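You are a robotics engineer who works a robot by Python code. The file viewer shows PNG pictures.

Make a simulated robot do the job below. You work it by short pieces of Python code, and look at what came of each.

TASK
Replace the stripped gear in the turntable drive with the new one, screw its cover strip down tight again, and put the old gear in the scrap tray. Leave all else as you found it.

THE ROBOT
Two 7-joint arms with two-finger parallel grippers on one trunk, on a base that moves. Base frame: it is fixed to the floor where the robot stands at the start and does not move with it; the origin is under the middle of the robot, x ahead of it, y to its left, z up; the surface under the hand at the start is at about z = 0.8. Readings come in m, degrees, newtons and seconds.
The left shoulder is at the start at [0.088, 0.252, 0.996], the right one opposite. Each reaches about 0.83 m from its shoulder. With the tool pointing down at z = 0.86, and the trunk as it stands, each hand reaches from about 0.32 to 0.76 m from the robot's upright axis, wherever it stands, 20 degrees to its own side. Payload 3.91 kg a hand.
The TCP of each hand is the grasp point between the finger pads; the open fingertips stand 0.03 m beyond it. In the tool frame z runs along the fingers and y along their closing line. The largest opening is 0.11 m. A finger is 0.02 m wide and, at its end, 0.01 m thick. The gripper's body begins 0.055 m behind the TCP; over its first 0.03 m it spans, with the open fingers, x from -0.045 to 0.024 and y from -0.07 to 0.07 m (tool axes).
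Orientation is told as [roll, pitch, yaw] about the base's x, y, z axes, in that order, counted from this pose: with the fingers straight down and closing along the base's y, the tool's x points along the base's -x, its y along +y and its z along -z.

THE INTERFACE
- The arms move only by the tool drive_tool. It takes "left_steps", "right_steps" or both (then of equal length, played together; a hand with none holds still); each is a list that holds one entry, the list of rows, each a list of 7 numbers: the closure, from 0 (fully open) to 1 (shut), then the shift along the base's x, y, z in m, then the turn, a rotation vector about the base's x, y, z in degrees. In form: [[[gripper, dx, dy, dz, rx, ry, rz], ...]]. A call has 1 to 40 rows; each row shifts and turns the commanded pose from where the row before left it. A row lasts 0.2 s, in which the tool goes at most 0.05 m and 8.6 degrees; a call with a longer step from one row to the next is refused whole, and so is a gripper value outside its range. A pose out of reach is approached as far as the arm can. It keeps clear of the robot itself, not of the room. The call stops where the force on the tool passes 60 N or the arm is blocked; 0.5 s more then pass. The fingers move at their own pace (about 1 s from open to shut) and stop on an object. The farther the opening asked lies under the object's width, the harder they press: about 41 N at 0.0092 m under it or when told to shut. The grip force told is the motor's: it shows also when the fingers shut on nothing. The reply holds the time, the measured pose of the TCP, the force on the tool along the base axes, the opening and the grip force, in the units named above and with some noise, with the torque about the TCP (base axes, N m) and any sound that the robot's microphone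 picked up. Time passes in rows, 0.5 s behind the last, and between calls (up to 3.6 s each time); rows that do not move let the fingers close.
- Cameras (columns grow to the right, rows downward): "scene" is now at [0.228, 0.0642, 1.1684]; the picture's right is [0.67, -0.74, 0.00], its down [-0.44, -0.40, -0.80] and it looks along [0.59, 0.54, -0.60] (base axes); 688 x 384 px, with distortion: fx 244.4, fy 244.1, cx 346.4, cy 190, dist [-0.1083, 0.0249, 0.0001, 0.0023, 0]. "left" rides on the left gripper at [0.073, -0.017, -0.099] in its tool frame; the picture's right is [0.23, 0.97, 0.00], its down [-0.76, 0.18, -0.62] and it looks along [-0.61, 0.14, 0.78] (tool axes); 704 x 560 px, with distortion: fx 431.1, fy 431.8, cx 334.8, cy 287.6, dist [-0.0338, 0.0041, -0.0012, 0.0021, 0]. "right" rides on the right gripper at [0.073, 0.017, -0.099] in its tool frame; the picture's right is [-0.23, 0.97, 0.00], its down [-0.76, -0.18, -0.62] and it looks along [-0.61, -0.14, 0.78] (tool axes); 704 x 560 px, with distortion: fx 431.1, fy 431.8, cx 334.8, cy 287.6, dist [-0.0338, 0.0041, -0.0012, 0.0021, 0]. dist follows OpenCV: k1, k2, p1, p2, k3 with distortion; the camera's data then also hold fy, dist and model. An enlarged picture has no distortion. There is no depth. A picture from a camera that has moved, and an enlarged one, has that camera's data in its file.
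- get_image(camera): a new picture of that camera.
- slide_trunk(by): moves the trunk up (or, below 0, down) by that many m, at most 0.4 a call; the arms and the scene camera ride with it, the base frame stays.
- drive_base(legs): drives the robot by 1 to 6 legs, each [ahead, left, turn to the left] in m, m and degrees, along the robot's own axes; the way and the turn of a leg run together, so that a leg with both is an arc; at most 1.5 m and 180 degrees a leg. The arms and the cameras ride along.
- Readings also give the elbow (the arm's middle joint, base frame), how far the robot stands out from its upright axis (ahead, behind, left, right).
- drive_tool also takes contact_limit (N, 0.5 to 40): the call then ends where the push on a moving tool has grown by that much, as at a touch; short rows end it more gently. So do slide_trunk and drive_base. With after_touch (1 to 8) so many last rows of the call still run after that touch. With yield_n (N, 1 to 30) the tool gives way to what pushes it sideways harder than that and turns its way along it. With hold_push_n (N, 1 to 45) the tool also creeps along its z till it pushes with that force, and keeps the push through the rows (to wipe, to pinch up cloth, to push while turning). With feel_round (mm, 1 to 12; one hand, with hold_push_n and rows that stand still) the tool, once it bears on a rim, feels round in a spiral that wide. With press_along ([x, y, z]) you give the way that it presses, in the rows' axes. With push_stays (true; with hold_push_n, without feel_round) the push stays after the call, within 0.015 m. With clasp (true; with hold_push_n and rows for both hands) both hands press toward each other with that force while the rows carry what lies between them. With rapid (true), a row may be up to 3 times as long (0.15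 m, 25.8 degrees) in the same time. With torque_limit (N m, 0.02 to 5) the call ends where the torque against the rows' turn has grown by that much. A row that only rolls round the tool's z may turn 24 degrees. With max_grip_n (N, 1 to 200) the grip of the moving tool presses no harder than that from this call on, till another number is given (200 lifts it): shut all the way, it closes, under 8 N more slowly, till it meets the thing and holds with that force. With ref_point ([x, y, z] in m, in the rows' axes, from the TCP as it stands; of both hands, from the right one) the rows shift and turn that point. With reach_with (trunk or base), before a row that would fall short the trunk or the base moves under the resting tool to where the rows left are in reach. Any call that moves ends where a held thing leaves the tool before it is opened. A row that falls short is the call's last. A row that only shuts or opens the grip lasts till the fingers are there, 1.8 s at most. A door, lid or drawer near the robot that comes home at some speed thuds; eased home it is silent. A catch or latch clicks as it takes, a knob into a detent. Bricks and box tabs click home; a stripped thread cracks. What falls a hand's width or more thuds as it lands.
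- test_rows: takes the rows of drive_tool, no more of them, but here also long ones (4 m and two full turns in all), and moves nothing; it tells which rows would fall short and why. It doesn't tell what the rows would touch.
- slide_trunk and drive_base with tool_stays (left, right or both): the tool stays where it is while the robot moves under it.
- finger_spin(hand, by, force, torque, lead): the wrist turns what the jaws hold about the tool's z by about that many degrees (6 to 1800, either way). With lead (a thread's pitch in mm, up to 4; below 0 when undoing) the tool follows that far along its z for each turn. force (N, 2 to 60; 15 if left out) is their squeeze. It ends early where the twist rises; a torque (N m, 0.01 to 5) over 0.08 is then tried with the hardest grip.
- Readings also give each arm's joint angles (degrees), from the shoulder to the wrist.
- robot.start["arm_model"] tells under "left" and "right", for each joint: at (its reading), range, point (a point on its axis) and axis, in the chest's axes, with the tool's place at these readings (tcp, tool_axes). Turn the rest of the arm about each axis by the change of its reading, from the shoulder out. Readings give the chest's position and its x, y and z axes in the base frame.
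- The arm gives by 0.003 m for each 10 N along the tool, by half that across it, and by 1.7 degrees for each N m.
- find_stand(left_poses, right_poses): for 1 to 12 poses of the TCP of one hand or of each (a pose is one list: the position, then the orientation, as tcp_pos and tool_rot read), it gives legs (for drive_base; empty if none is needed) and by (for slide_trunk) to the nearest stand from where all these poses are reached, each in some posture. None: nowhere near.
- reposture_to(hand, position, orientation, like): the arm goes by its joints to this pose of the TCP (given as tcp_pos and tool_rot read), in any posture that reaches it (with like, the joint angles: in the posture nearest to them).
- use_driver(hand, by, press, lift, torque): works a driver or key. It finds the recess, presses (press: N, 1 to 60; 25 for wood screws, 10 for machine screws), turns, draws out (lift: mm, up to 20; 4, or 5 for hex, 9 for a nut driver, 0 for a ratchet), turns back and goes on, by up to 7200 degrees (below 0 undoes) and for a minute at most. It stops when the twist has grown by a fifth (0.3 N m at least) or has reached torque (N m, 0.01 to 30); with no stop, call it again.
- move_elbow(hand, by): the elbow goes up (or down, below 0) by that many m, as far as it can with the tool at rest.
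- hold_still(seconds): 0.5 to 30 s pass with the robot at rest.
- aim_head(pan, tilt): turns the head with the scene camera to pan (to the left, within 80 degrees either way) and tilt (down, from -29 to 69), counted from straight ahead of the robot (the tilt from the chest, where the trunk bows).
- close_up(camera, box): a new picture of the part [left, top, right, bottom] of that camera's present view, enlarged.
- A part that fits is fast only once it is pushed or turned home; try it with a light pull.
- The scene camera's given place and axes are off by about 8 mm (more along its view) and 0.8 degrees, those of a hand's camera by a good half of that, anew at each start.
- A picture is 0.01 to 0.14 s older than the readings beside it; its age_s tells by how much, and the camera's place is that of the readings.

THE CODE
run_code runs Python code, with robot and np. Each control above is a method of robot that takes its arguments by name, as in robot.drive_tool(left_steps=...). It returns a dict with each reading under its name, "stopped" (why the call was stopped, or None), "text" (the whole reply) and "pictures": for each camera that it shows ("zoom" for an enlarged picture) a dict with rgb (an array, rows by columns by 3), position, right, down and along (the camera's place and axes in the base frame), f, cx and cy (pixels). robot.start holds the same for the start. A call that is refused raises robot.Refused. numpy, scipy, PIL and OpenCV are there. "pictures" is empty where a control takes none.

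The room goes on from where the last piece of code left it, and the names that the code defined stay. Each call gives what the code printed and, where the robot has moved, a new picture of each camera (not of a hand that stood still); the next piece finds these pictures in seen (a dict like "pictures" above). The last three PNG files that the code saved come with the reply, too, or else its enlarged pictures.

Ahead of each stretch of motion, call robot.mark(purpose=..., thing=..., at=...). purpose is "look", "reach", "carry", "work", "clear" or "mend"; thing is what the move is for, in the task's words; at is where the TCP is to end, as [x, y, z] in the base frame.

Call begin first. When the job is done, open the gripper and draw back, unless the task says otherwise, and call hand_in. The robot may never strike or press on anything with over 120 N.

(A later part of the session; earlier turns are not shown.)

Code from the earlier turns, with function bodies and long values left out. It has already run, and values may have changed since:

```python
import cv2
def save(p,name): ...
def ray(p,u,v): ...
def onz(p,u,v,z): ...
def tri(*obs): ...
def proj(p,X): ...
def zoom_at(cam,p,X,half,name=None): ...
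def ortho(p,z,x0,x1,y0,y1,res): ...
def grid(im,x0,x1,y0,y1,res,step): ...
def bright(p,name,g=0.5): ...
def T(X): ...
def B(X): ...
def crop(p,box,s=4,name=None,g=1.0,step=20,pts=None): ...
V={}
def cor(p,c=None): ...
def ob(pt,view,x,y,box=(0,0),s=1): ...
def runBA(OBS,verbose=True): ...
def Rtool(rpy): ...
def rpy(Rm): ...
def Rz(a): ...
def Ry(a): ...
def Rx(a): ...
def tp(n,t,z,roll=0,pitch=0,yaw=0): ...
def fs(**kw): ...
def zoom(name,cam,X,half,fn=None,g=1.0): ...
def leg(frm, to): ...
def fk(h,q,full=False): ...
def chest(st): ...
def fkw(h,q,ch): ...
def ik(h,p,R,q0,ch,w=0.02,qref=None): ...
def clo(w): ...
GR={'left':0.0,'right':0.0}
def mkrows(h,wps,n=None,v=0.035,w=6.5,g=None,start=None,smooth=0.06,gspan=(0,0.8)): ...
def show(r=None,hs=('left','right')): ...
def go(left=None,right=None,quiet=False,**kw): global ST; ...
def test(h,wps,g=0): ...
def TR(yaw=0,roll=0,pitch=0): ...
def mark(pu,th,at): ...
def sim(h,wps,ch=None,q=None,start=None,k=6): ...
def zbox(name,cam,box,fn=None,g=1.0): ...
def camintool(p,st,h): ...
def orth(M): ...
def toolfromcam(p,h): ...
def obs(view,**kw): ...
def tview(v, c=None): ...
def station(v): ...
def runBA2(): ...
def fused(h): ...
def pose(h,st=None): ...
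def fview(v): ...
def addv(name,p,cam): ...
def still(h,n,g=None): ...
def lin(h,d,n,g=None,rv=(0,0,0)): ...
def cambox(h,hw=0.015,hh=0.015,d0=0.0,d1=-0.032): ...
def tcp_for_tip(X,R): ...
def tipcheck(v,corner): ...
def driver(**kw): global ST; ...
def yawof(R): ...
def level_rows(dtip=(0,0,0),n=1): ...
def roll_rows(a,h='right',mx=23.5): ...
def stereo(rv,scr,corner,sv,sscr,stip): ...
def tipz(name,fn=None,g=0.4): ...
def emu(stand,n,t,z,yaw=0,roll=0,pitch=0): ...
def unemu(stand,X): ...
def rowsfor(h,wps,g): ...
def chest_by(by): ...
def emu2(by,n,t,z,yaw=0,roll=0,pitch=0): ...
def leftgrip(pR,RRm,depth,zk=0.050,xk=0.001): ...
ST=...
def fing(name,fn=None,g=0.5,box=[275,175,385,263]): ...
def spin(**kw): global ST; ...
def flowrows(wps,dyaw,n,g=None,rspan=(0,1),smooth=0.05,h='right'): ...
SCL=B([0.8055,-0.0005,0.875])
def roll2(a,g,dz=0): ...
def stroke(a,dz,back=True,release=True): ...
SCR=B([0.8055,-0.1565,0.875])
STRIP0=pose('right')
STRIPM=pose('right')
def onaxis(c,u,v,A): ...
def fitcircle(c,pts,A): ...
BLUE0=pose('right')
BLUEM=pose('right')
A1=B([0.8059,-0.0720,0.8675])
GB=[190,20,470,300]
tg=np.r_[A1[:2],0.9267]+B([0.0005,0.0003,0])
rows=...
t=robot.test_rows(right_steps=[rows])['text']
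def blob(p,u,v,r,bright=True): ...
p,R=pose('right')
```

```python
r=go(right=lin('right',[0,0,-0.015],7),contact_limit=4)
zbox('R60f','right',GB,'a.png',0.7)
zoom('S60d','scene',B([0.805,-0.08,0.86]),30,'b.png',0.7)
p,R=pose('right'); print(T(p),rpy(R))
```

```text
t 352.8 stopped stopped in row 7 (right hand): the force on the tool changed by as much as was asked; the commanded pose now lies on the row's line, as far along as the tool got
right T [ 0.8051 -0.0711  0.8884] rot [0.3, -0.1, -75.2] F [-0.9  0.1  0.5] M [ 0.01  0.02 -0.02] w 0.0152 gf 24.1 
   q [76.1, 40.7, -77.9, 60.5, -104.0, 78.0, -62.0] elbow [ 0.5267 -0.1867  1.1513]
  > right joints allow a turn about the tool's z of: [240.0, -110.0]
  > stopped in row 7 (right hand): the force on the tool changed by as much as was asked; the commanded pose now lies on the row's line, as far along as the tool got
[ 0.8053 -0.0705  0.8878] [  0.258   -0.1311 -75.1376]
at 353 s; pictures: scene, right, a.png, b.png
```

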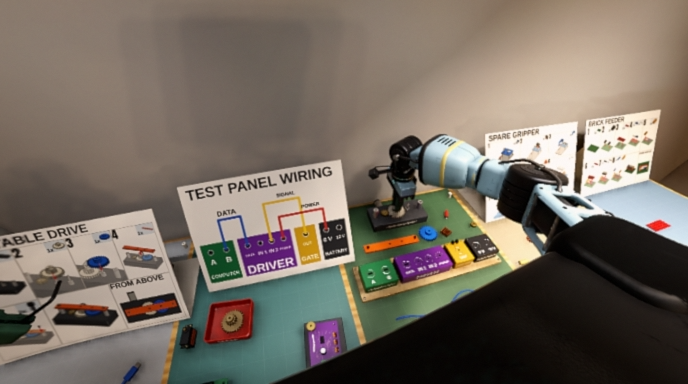

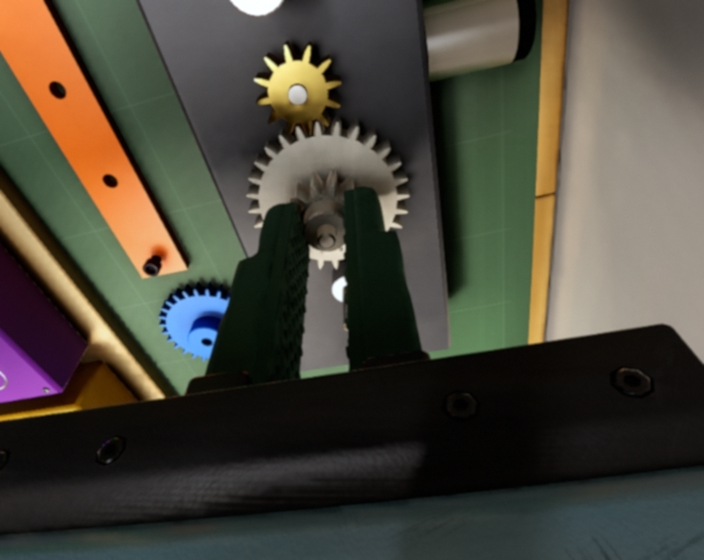

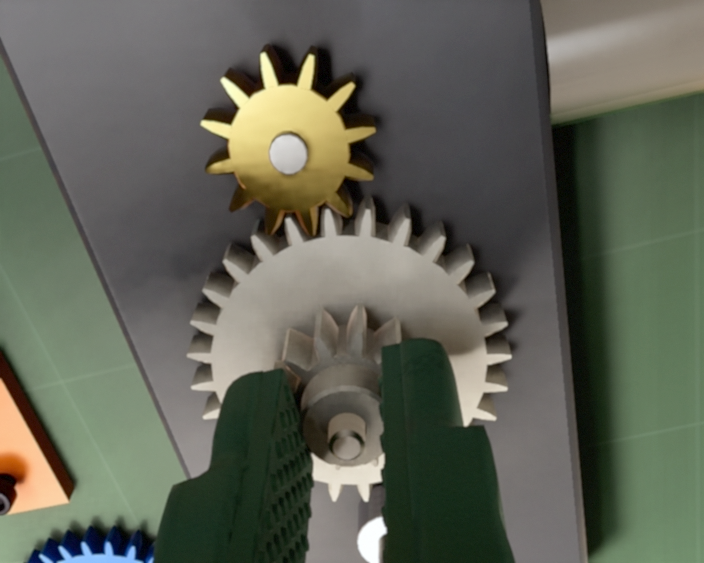

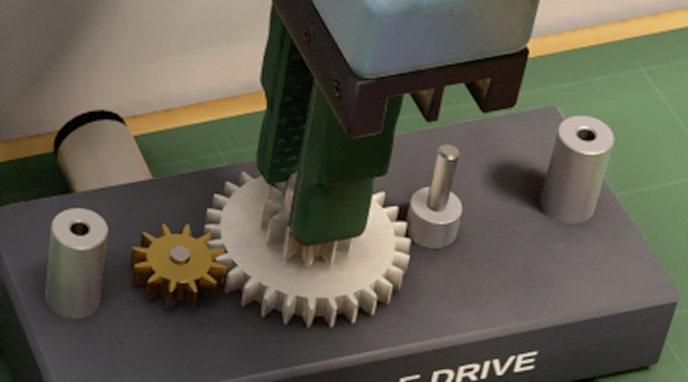

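```python
p,R=pose('right')
mark('reach','blue gear',BLUEM[0])
rows=still('right',1,clo(0.032)); GR['right']=clo(0.032)
rows+=mkrows('right',[(p+[0,0,0.03],None),(B([0.735,-0.135,0.915]),BLUEM[1]),(BLUEM[0]+[0,0,0.045],None),(BLUEM[0]+[0,0,0.001],None)],v=0.025,start=(p,R),smooth=0.04)
go(right=rows)
BB=[210,90,450,330]
zbox('R61f','right',BB,'a.png',0.55)
zoom('S61d','scene',B([0.805,-0.08,0.85]),30,'b.png',0.7)
p,R=pose('right'); print(T(p),rpy(R))
```

```text
t 355.9 stopped None
right T [ 0.717  -0.1527  0.8392] rot [-0.1, 0.0, -75.1] F [ 0.4  0.6 -0.1] M [-0.01  0.02  0.01] w 0.0318 gf 0.1 
   q [65.6, 58.5, -78.4, 79.2, -104.3, 69.5, -60.0] elbow [ 0.4558 -0.2711  1.1447]
  > right joints allow a turn about the tool's z of: [230.0, -110.0]
[ 0.7162 -0.1526  0.8391] [ -0.1001  -0.0511 -75.0713]
at 356 s; pictures: scene, right, a.png, b.png
```

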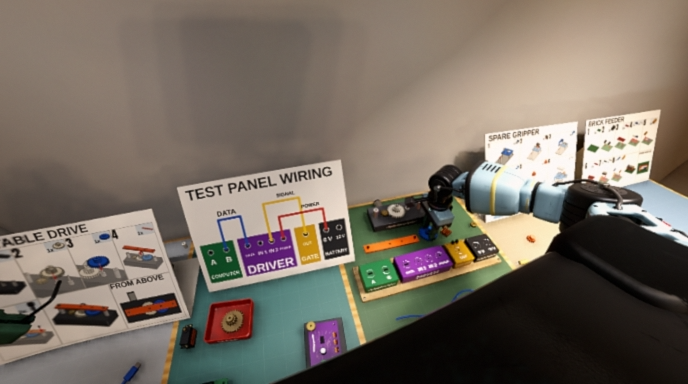

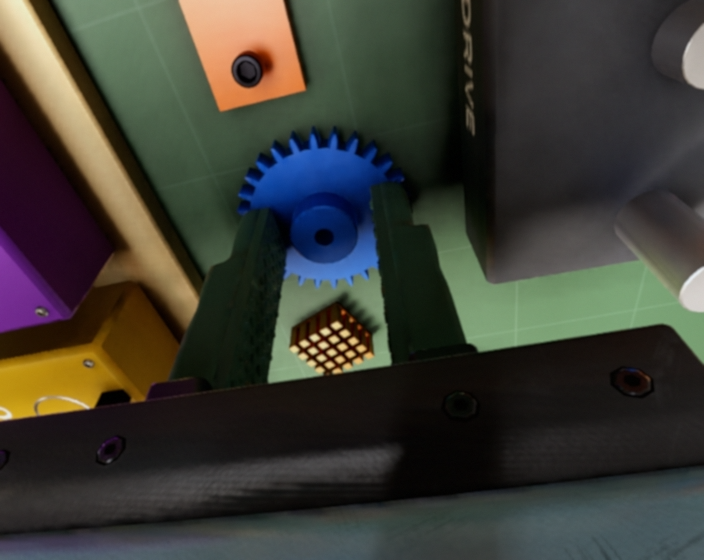

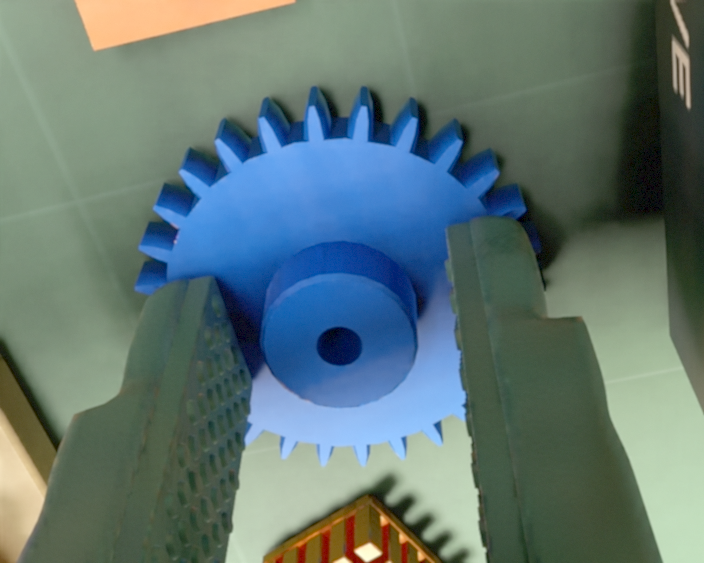

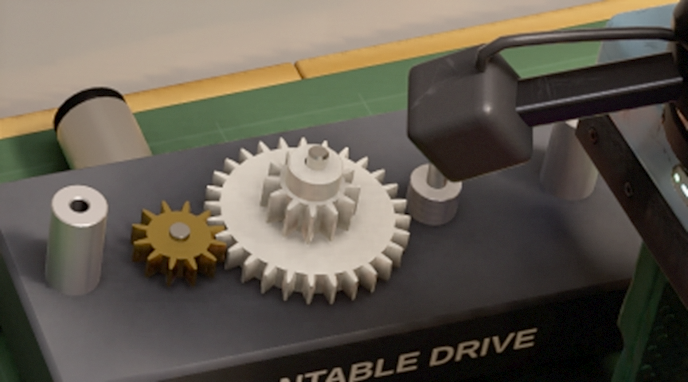

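```python
go(right=still('right',2,1.0),max_grip_n=25,quiet=True)
p,R=pose('right'); tg=B([0.8057,-0.1116,0.9104])
mark('carry','blue gear (back onto its shaft)',BLUE0[0])
go(right=mkrows('right',[(p+[0,0,0.055],None),(B([0.735,-0.143,0.925]),None),(tg+[0,0,0.018],TR(-90)),(tg,None)],v=0.025,smooth=0.04))
zbox('R62f','right',BB,'a.png',0.7); addv('R62',robot.get_image(camera='right')['pictures']['right'],'right')
zbox('R62g','right',[220,30,400,175],'c.png',0.8)
zoom('S62d','scene',B([0.805,-0.08,0.86]),30,'b.png',0.7)
p,R=pose('right'); print(T(p),rpy(R))
```

```text
t 359.3 stopped None
right T [ 0.8079 -0.1136  0.9111] rot [-0.1, 0.0, -75.1] F [-0.1  0.1  0.4] M [-0.   -0.01  0.03] w 0.0211 gf 21.6 
   q [76.8, 44.8, -75.1, 60.5, -103.3, 80.9, -66.8] elbow [ 0.5176 -0.2062  1.1546]
  > right joints allow a turn about the tool's z of: [240.0, -100.0]
[ 0.8072 -0.1138  0.9118] [ -0.138   -0.0459 -75.0633]
at 359 s; pictures: scene, right, a.png, c.png, b.png
```

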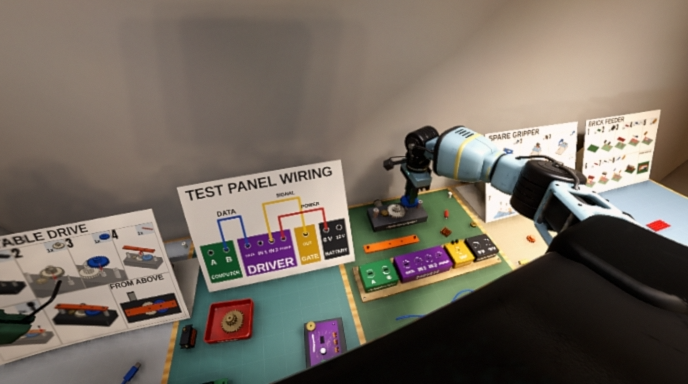

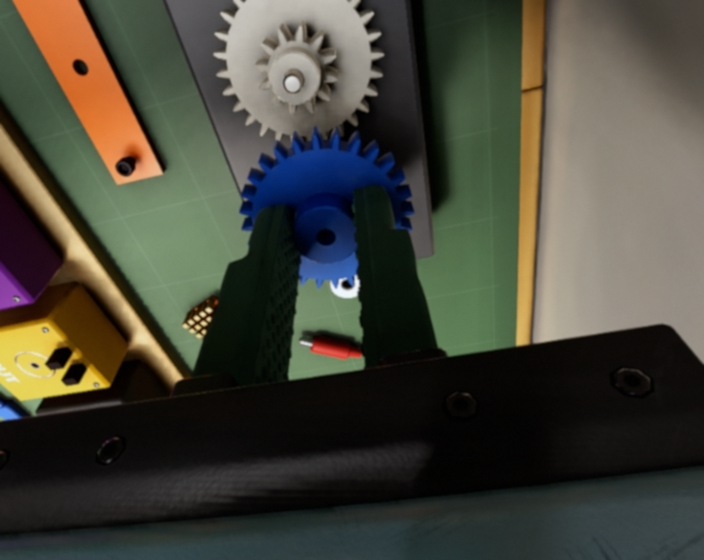

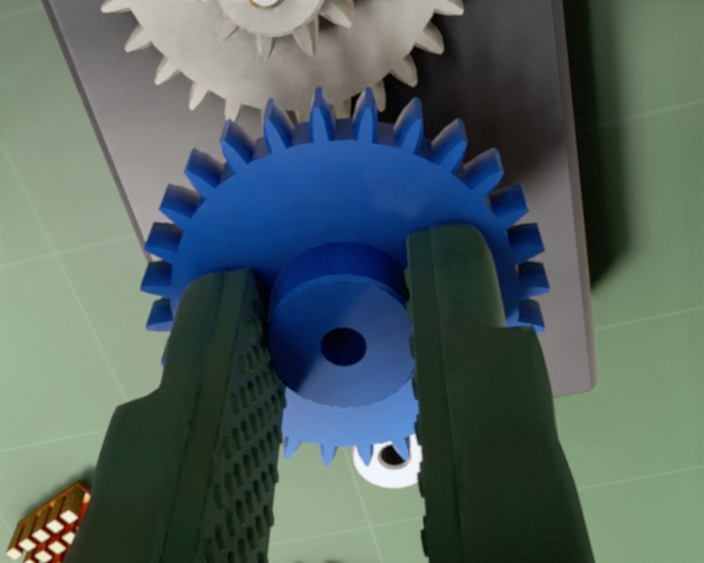

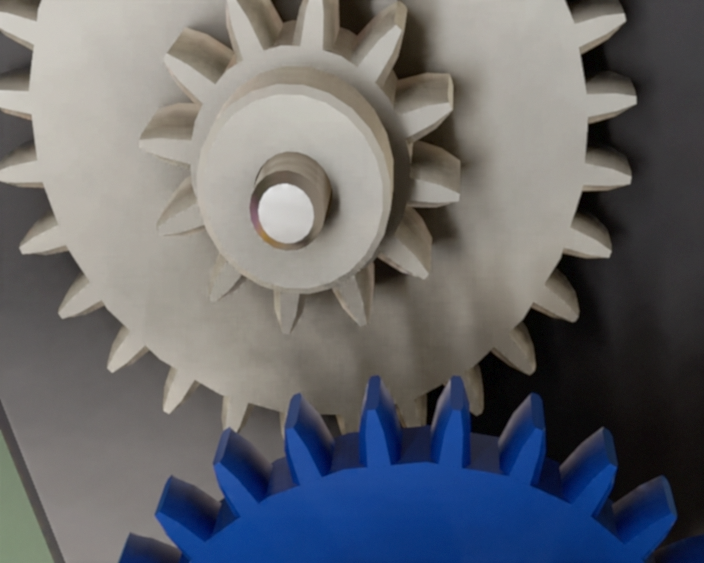

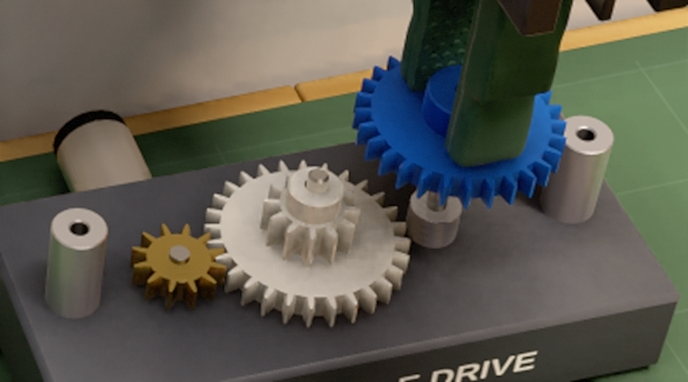

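```python
def intool(v,u,vv,z):
    o,d=ray(tview(v),u,vv); return o+d*(z-o[2])/d[2]
b0=intool('R49f',343,343,0.022); b1=intool('R62f',343.5,346,0.022); print(b0,b1)
out={}
for v,uv,b in (('R48f',(262,69),b0),('R49',(297,89),b0),('R62',(292,83.5),b1),('R62g',(286,213),b1)):
    p,R=V[v]['tool']; X=onz(fview(v),*uv,0.8675); out[v]=T(p+R@(b+[0,0,0.016])-X)*1000
    print(v,T(X),'bore bottom - shaft1',out[v])
def phases(v,pts,z,C,ref):
    c=fview(v); return np.array([np.degrees(np.arctan2(*(T(onz(c,*uv,z)-C)[[1,0]])))-ref for uv in pts])
c=fview('R62g'); C1=onz(c,286,213,0.8675); p,R=V['R62g']['tool']
ph=phases('R62g',[(159,232),(213,301),(287,334),(364,325),(423,279),(456,201),(139,146)],0.8538,C1,-90); print('pinion',ph,(ph+15)%30-15)
Cb=p+R@(b1+[0,0,0.009])
ph=phases('R62f',[(319,113),(365,113),(410,122),(274,122),(232,140),(196,168),(453,140)],Cb[2],Cb,90); print('blue',ph,(ph+6)%12-6)
c=fview('R48f'); C1=onz(c,262,69,0.8675); p,R=V['R48f']['tool']; Cb=p+R@(b0+[0,0,0.009])
print('old pinion',phases('R48f',[(245,141),(299,141),(196,110)],0.8538,C1,-90),'blue',phases('R48f',[(319,110),(365,110),(274,119),(232,137)],Cb[2],Cb,90))
```

```text
[-0.0005 -0.0001  0.022 ] [-0.001  -0.0002  0.022 ]
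R48f [ 0.8062 -0.073   0.8675] bore bottom - shaft1 [ -0.6238 -40.2276 -21.8766]
R49 [ 0.8058 -0.0713  0.8675] bore bottom - shaft1 [ -0.3237 -40.5207   4.8597]
R62 [ 0.8063 -0.0723  0.8675] bore bottom - shaft1 [  0.7261 -42.5597   6.2697]
R62g [ 0.8063 -0.0725  0.8675] bore bottom - shaft1 [  0.6587 -42.3851   6.2697]
pinion [-81.6123 -50.9046 -20.8957   8.8451  36.95    66.8163 248.81  ] [8.3877 9.0954 9.1043 8.8451 6.95   6.8163 8.81  ]
blue [ -7.4607 -18.8866 -30.3406   4.0785  15.9006  28.2783 -42.2276] [4.5393 5.1134 5.6594 4.0785 3.9006 4.2783 5.7724]
old pinion [-29.7969  -1.0377 -59.2658] blue [ -7.3128 -18.7396   4.2216  16.0337]
at 359 s; pictures: none, as the robot has not moved
```

```python
r=go(right=lin('right',B([-0.0011,0.0021,-0.003]),2,rv=(0,0,-1.8))+lin('right',[0,0,-0.006],3)+lin('right',[0,0,-0.023],8),contact_limit=3.5)
zbox('R63f','right',BB,'a.png',0.7)
zoom('S63d','scene',B([0.805,-0.08,0.86]),30,'b.png',0.7)
p,R=pose('right'); print(T(p),rpy(R))
```

```text
t 360.9 stopped stopped in row 6 (right hand): the force on the tool changed by as much as was asked; the commanded pose now lies on the row's line, as far along as the tool got
right T [ 0.8052 -0.1108  0.9054] rot [-0.1, 0.0, -76.5] F [-0.9 -0.4 -0.6] M [-0.06 -0.04  0.  ] w 0.0211 gf 21.8 
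   q [76.2, 44.5, -75.1, 60.3, -103.5, 80.2, -65.3] elbow [ 0.5174 -0.2047  1.1524]
  > right joints allow a turn about the tool's z of: [240.0, -100.0]
  > stopped in row 6 (right hand): the force on the tool changed by as much as was asked; the commanded pose now lies on the row's line, as far along as the tool got
[ 0.8056 -0.1109  0.9052] [ -0.0837  -0.0147 -76.4649]
at 361 s; pictures: scene, right, a.png, b.png
```

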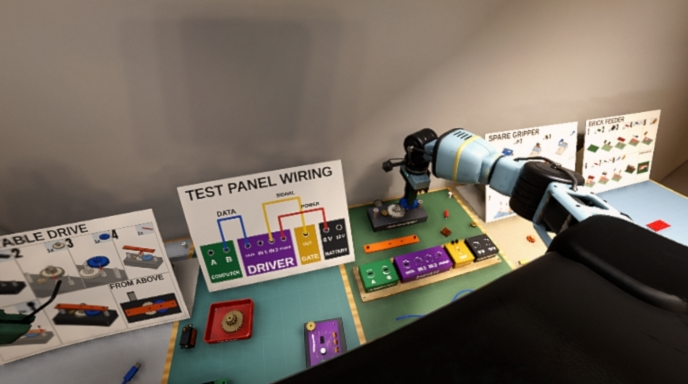

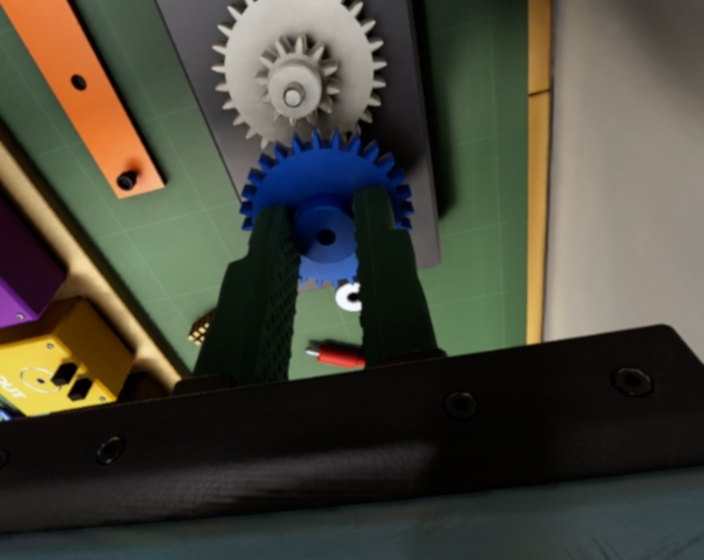

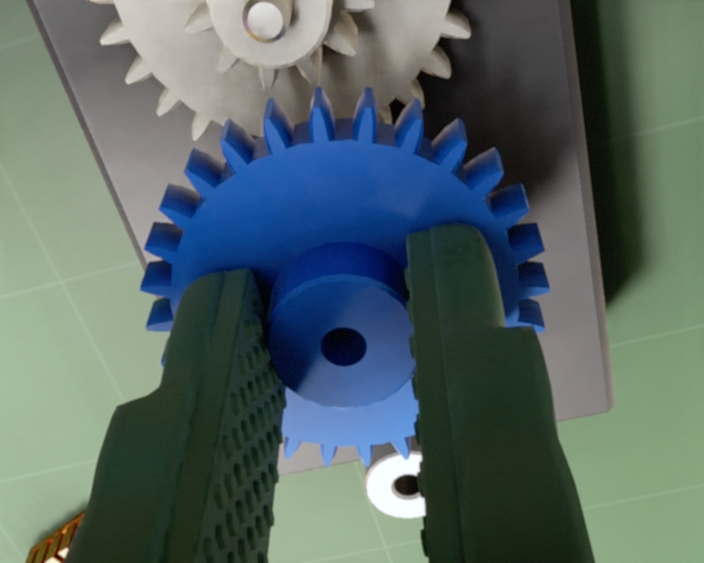

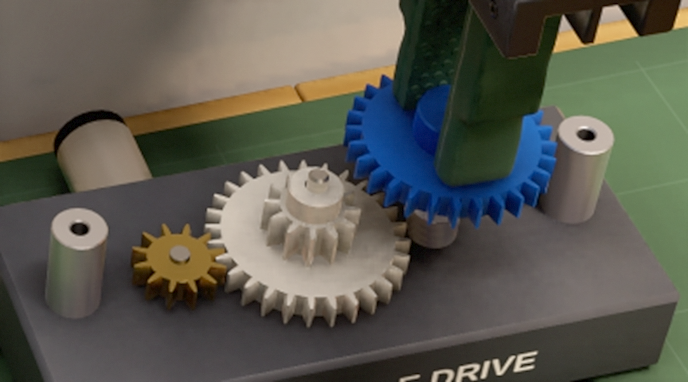

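```python
p,R=V['R63f']['tool']; X=onz(fview('R63f'),265,20,0.8675); print(T(X),T(p+R@(b1+[0,0,0.016])-X)*1000)
# reference pictures in which both shaft tops show
for v,a,b in (('R46f',(268,101),(343,372)),('R48f',(262,69),(344,363))):
    print(v,T(onz(fview(v),*b,0.8675)-onz(fview(v),*a,0.8675))*1000)
zbox('R63g','right',[305,215,350,255],'a.png',0.4)
crop(V['S49d'],[320,50,600,280],3.2,'b.png',0.6,20); crop(V['S63d'],[329,50,609,280],3.2,'c.png',0.7,20)
```

```text
[ 0.8056 -0.0718  0.8675] [ -0.2977 -40.088   -0.3377]
R46f [ -0.1655 -39.7614   0.    ]
R48f [ -0.2792 -39.631    0.    ]
at 361 s; pictures: a.png, b.png, c.png
```

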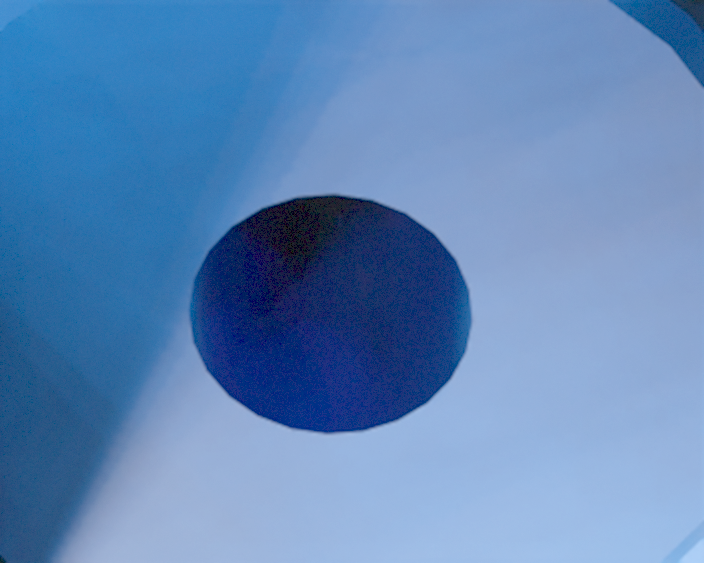

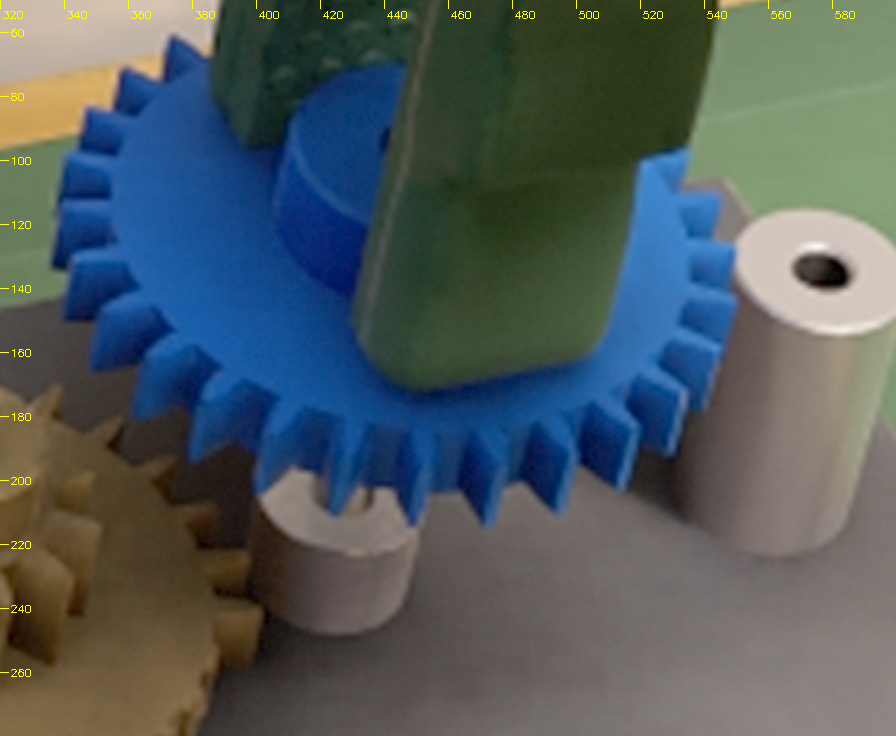

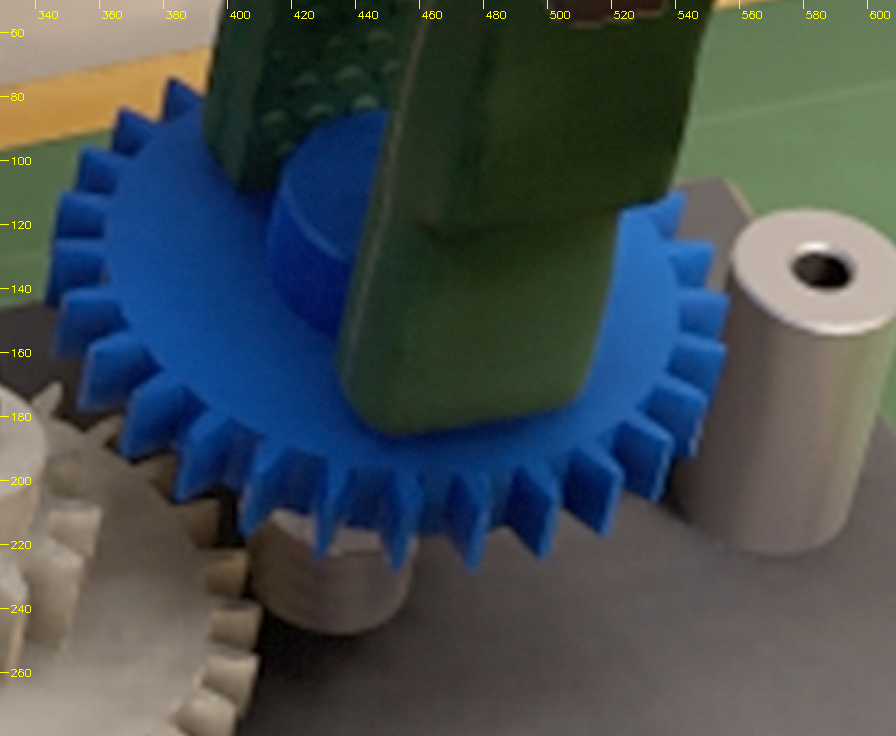

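```python
mark('work','blue gear (onto its shaft)',BLUE0[0])
r=go(right=still('right',3),hold_push_n=5,feel_round=2)
zbox('R64f','right',BB,'a.png',0.7)
zoom('S64d','scene',B([0.805,-0.08,0.86]),30,'b.png',0.7)
p,R=pose('right'); print(T(p),rpy(R))
```

```text
t 365.1 stopped stopped in row 3 (right hand): it sank and bears again, or is held from two sides; the commanded pose is now the measured one
right T [ 0.8057 -0.1127  0.8834] rot [-0.2, 0.0, -76.5] F [-1.1  0.3  0.3] M [ 0.02  0.06 -0.02] w 0.0211 gf 21.7 
   q [74.6, 43.1, -75.4, 57.6, -103.8, 78.0, -66.4] elbow [ 0.5163 -0.1988  1.1452]
  > left_mean force: [-0.14, 0.12, 0.02]
  > right_mean force: [0.07, -0.89, 1.71]
  > right joints allow a turn about the tool's z of: [240.0, -100.0]
  > the right tool went since the first touch: [0.0002, -0.0004, -0.0216]
  > stopped in row 3 (right hand): it sank and bears again, or is held from two sides; the commanded pose is now the measured one
[ 0.8058 -0.1118  0.8835] [ -0.1409  -0.0049 -76.4773]
at 365 s; pictures: scene, right, a.png, b.png
```

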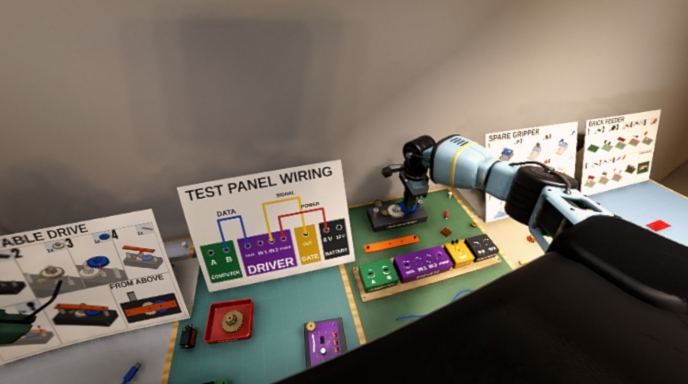

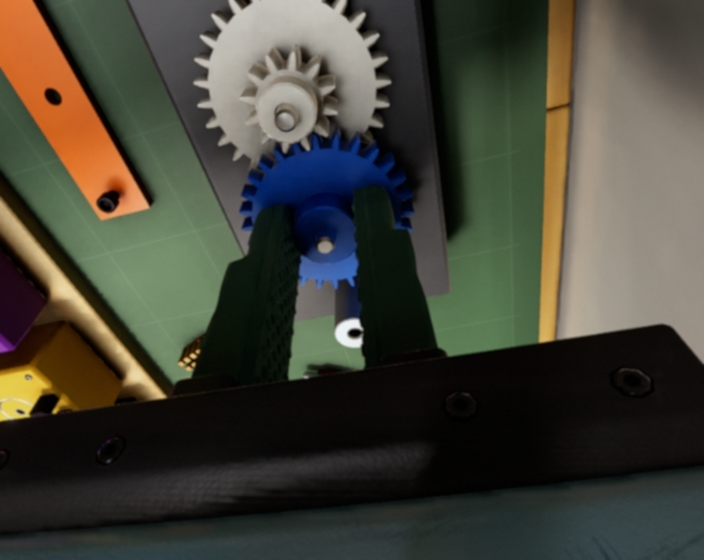

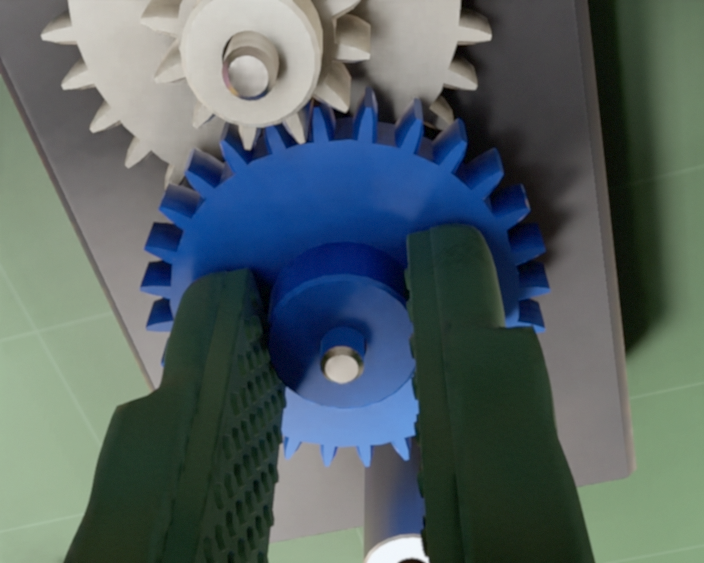

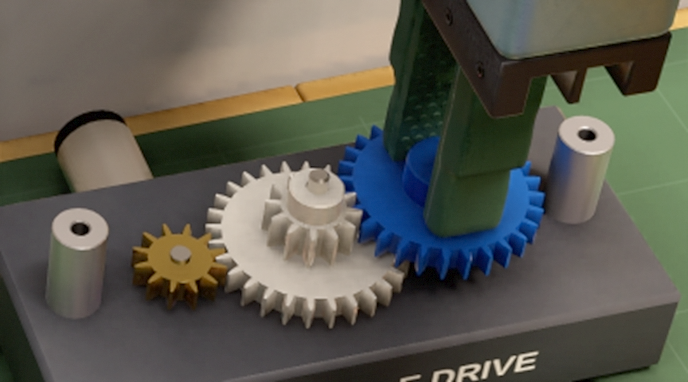

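```python
p,R=pose('right')
mark('reach','cover strip',STRIPM[0])
rows=still('right',1,clo(0.038)); GR['right']=clo(0.038)
tg=np.r_[STRIPM[0][:2],0.8315]
rows+=mkrows('right',[(p+[0,0,0.03],None),(B([0.73,-0.045,0.915]),TR(-90.4)),(tg+[0,0,0.05],None),(tg,None)],v=0.025,start=(p,R),smooth=0.04)
go(right=rows)
SB=[230,170,430,360]
zbox('R65f','right',SB,'a.png',0.6)
p,R=pose('right'); print(T(p),rpy(R))
crop(V['R43f'],[0,0,704,560],1,'b.png',0.6,0)
```

```text
t 368.3 stopped None
right T [ 0.7073 -0.0251  0.8304] rot [0.2, -0.1, -75.5] F [-0.1 -0.1  0.2] M [ 0.    0.   -0.01] w 0.0378 gf 0.1 
   q [65.6, 47.2, -78.9, 85.2, -112.2, 73.9, -42.2] elbow [ 0.4871 -0.222   1.114 ]
  > right joints allow a turn about the tool's z of: [240.0, -130.0]
[ 0.7073 -0.0245  0.8307] [  0.1819  -0.0777 -75.4363]
at 368 s; pictures: scene, right, a.png, b.png
```

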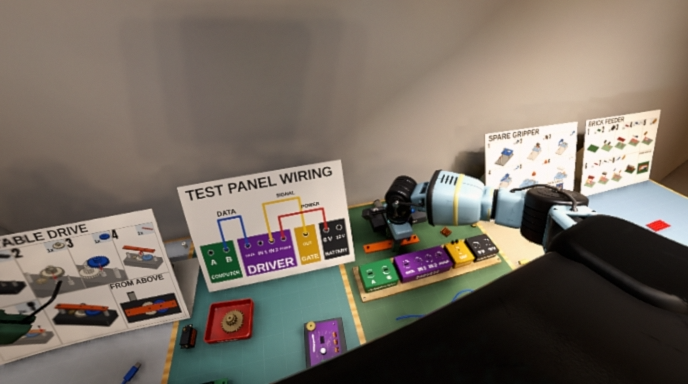

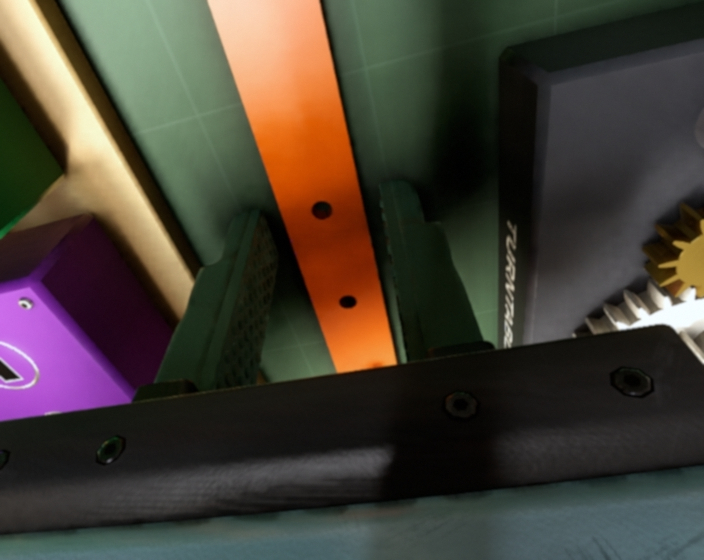

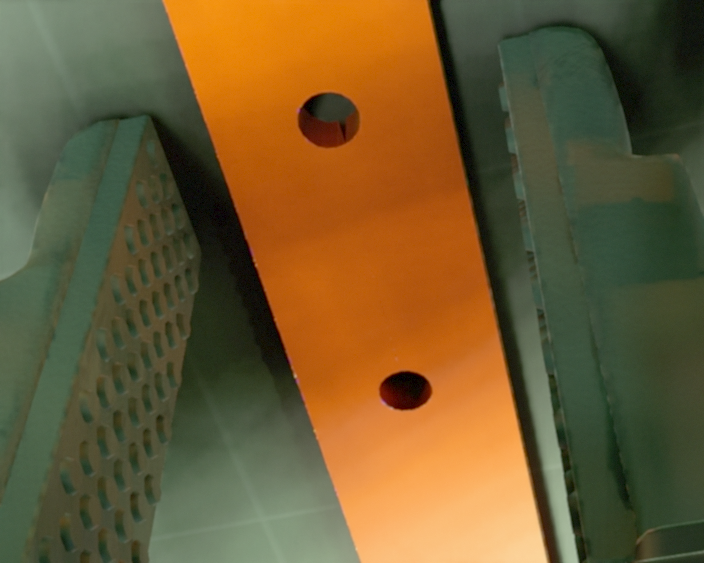

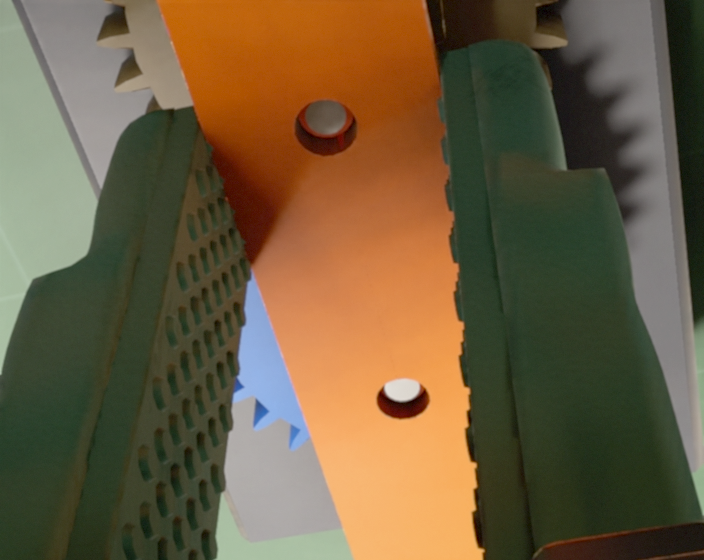

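```python
go(right=still('right',2,1.0),max_grip_n=35,quiet=True)
p,R=pose('right'); tg=B([0.8057,-0.0794,0.9045])
mark('carry','cover strip (back onto its posts)',STRIP0[0])
go(right=mkrows('right',[(p+[0,0,0.012],None)],n=3)+mkrows('right',[(p+[0,0,0.06],None),(B([0.725,-0.035,0.925]),None),(tg+[0,0,0.02],TR(-90.3)),(tg,None)],v=0.022,smooth=0.04,start=(p+[0,0,0.012],R)))
zbox('R66f','right',SB,'a.png',0.6); addv('R66',robot.get_image(camera='right')['pictures']['right'],'right')
zoom('S66d','scene',B([0.805,-0.08,0.86]),32,'b.png',0.6)
p,R=pose('right'); print(T(p),rpy(R))
```

```text
t 372.6 stopped None
right T [ 0.8069 -0.0789  0.9051] rot [0.0, 0.0, -75.5] F [-0.4  0.  -0.3] M [ 0.04  0.01 -0.01] w 0.0252 gf 32.0 
   q [76.0, 41.8, -74.4, 61.5, -105.1, 81.2, -62.6] elbow [ 0.5239 -0.1894  1.1509]
  > right joints allow a turn about the tool's z of: [240.0, -110.0]
[ 0.8068 -0.0789  0.9054] [ -0.0478   0.0314 -75.3967]
at 373 s; pictures: scene, right, a.png, b.png
```

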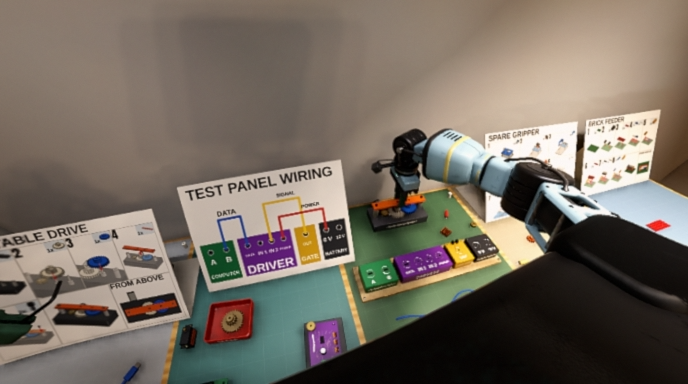

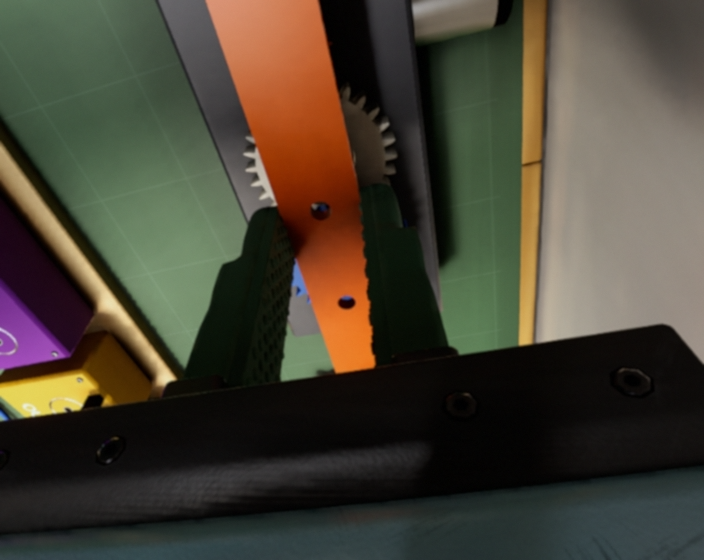

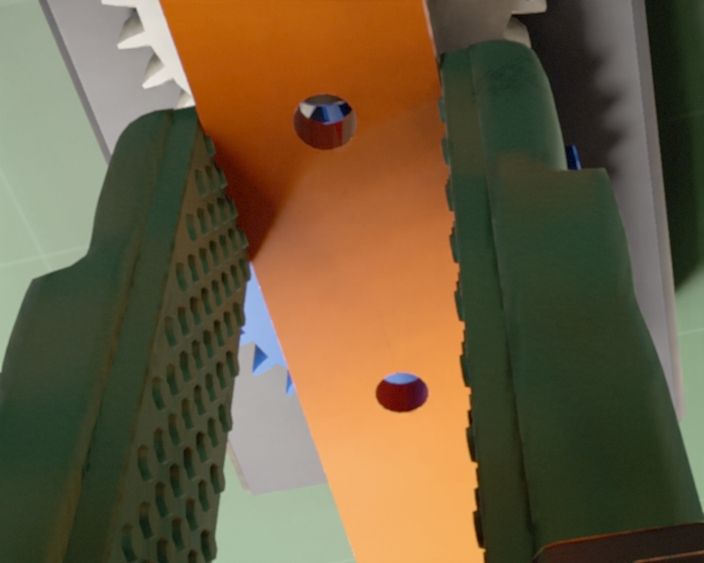

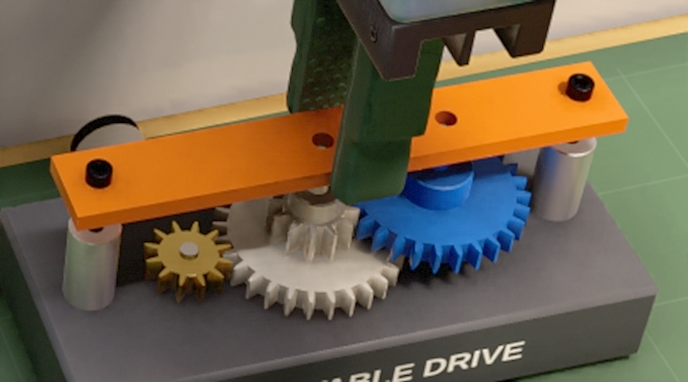

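```python
def shifted(c,uv,X):
    # shift the camera sideways so that pixel uv looks at the known landmark X
    c=dict(c); o,d=ray(c,*uv); e=(X-o)-d*((X-o)@d); c['position']=o+e; return c
PIN=onz(cor('S46d'),184,226,0.8445)
s46=cor('S46d'); sh1=onz(s46,319,149,0.8675); sh2=onz(s46,448,124,0.8675); pl=onz(s46,85,201,0.864); pr=onz(s46,584,108,0.864)
print('shafts/posts',T(pl),T(sh1),T(sh2),T(pr))
s=shifted(cor('S66d'),(189,250),PIN)
for z in (0.880,0.881):
    a=onz(s,323,141,z); b=onz(s,446,118.5,z); l=onz(s,98,170,z+0.005); r_=onz(s,581,83,z+0.005)
    print(z,T(l-pl)*1000,T(a-sh1)*1000,T(b-sh2)*1000,T(r_-pr)*1000)
for v,cn,h1_,h2_,z in (('R36f',(254,528),(332,121),(403.5,388),0.87),('R43f',(241,541),(325.5,127),(403,398.5),0.87),('R66f',(249,494),(325,122),(402,392.5),0.8807)):
    c=fview(v); X=onz(c,*cn,0.83); print(v,T(X),T(onz(c,*h1_,z)-X)*1000,T(onz(c,*h2_,z)-X)*1000)
```

```text
shafts/posts [0.8061 0.0008 0.864 ] [ 0.8061 -0.0707  0.8675] [ 0.8063 -0.1112  0.8675] [ 0.8057 -0.1551  0.864 ]
0.88 [ 3.2458 -0.6541 21.    ] [ 2.7671 -1.2217 12.5   ] [ 2.3463 -0.7693 12.5   ] [ 2.733  -0.6677 21.    ]
0.881 [ 2.3389 -0.2786 22.    ] [ 1.8693 -0.7213 13.5   ] [ 1.4487 -0.1975 13.5   ] [ 1.8278 -0.0122 22.    ]
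R36f [ 0.7644 -0.1727  0.83  ] [ 41.3799 101.2468  40.    ] [40.9191 61.9263 40.    ]
R43f [ 0.7621 -0.1739  0.83  ] [ 43.5197 101.8367  40.    ] [43.3809 62.0219 40.    ]
R66f [ 0.7637 -0.1737  0.83  ] [ 43.2254 102.0015  50.7   ] [42.9544 62.2462 50.7   ]
at 373 s; pictures: none, as the robot has not moved
```

```python
def orthoT(c,z,n0,n1,t0,t1,res=0.0002):
    ns=np.arange(n0,n1,res); ts=np.arange(t0,t1,res); N,Tt=np.meshgrid(ns,ts,indexing='ij')
    P_=np.stack([N.ravel(),Tt.ravel(),np.full(N.size,z)],1)@Rz(15).T
    m=proj(c,P_).reshape(N.shape+(2,)).astype(np.float32)
    return cv2.remap(np.asarray(c['rgb']).astype(np.float32),m[...,0],m[...,1],cv2.INTER_CUBIC)
def match(ca,cb,za,zb,n0,n1,t0,t1,m=0.004,res=0.0001):
    a=orthoT(ca,za,n0,n1,t0,t1,res); b=orthoT(cb,zb,n0-m,n1+m,t0-m,t1+m,res)
    r=cv2.matchTemplate(b,a,cv2.TM_CCOEFF_NORMED); i,j=np.unravel_index(r.argmax(),r.shape)
    return np.array([i*res-m,j*res-m])*1000,round(float(r.max()),2)
for ref in ('R36','R37','R43'):
    a,b=fview(ref),fview('R66')
    print(ref,'joint',match(a,b,0.8,0.8,0.892,0.912,-0.125,-0.10),'base front edge',match(a,b,0.83,0.83,0.758,0.772,-0.06,-0.02),'motor',match(a,b,0.817,0.817,0.86,0.90,-0.03,-0.005),
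          'h1',match(a,b,0.87,0.8807,0.789,0.822,-0.058,-0.03))
    print(T(onz(fview(ref+'f'),*{'R36':(332,121),'R37':(327.5,128),'R43':(325.5,127)}[ref],0.87)-onz(fview('R66f'),325,122,0.8807))*-1000)
zoom('S66L','scene',SCL+[0,0,-0.004],12,'a.png',0.6); zoom('S66R','scene',SCR+[0,0,-0.004],12,'b.png',0.6)
```

```text
R36 joint (array([ 0.2, -0.5]), 0.99) base front edge (array([-0.4, -0.5]), 0.96) motor (array([-3. , -0.8]), 1.0) h1 (array([1.2, 4. ]), 0.91)
[ 1.1287 -0.2455 10.7   ]
R37 joint (array([-0.5,  0.8]), 0.99) base front edge (array([0.3, 0. ]), 0.96) motor (array([-4., -4.]), 1.0) h1 (array([1., 4.]), 0.91)
[ 0.8615  0.7993 10.7   ]
R43 joint (array([-0.2,  0.2]), 0.99) base front edge (array([0.3, 1.3]), 0.96) motor (array([-4., -4.]), 1.0) h1 (array([1.4, 4. ]), 0.9)
[ 1.232   0.3958 10.7   ]
at 373 s; pictures: a.png, b.png
```

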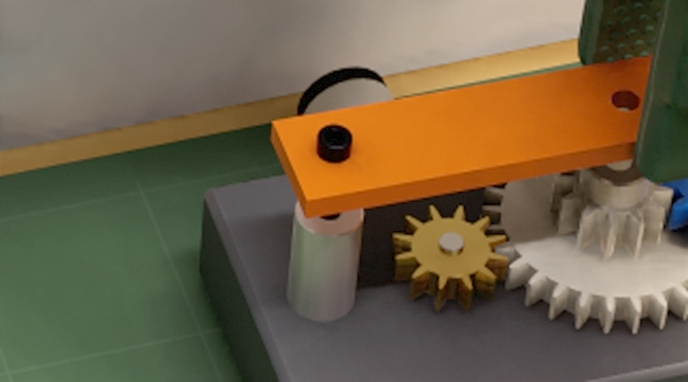

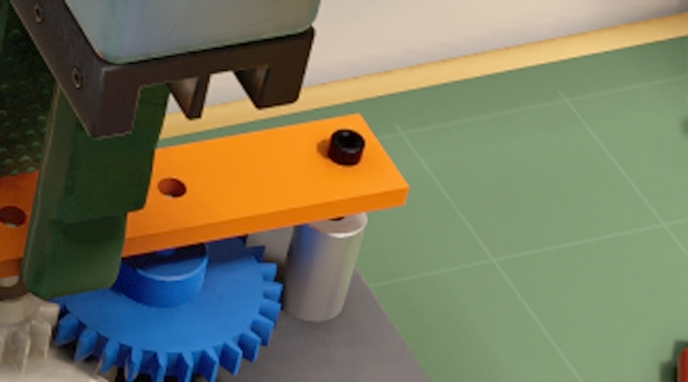

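```python
r=go(right=lin('right',B([-0.0012,0,-0.003]),2,rv=(0,0,0.15))+lin('right',[0,0,-0.012],7),contact_limit=4)
zbox('R67f','right',SB,'a.png',0.6); addv('R67',robot.get_image(camera='right')['pictures']['right'],'right')
zoom('S67d','scene',B([0.805,-0.08,0.86]),32,'b.png',0.6)
p,R=pose('right'); print(T(p),rpy(R))
```

```text
t 374.9 stopped stopped in row 9 (right hand): the force on the tool changed by as much as was asked; the commanded pose now lies on the row's line, as far along as the tool got
right T [ 0.8045 -0.0798  0.8952] rot [0.0, -0.1, -75.4] F [0.8 0.1 0.3] M [-0.01  0.    0.  ] w 0.0252 gf 32.5 
   q [75.1, 41.5, -74.6, 61.0, -105.4, 80.0, -62.7] elbow [ 0.5226 -0.189   1.1444]
  > right joints allow a turn about the tool's z of: [240.0, -110.0]
  > stopped in row 9 (right hand): the force on the tool changed by as much as was asked; the commanded pose now lies on the row's line, as far along as the tool got
[ 0.8049 -0.079   0.8949] [ -0.0211  -0.0344 -75.4333]
at 375 s; pictures: scene, right, a.png, b.png
```

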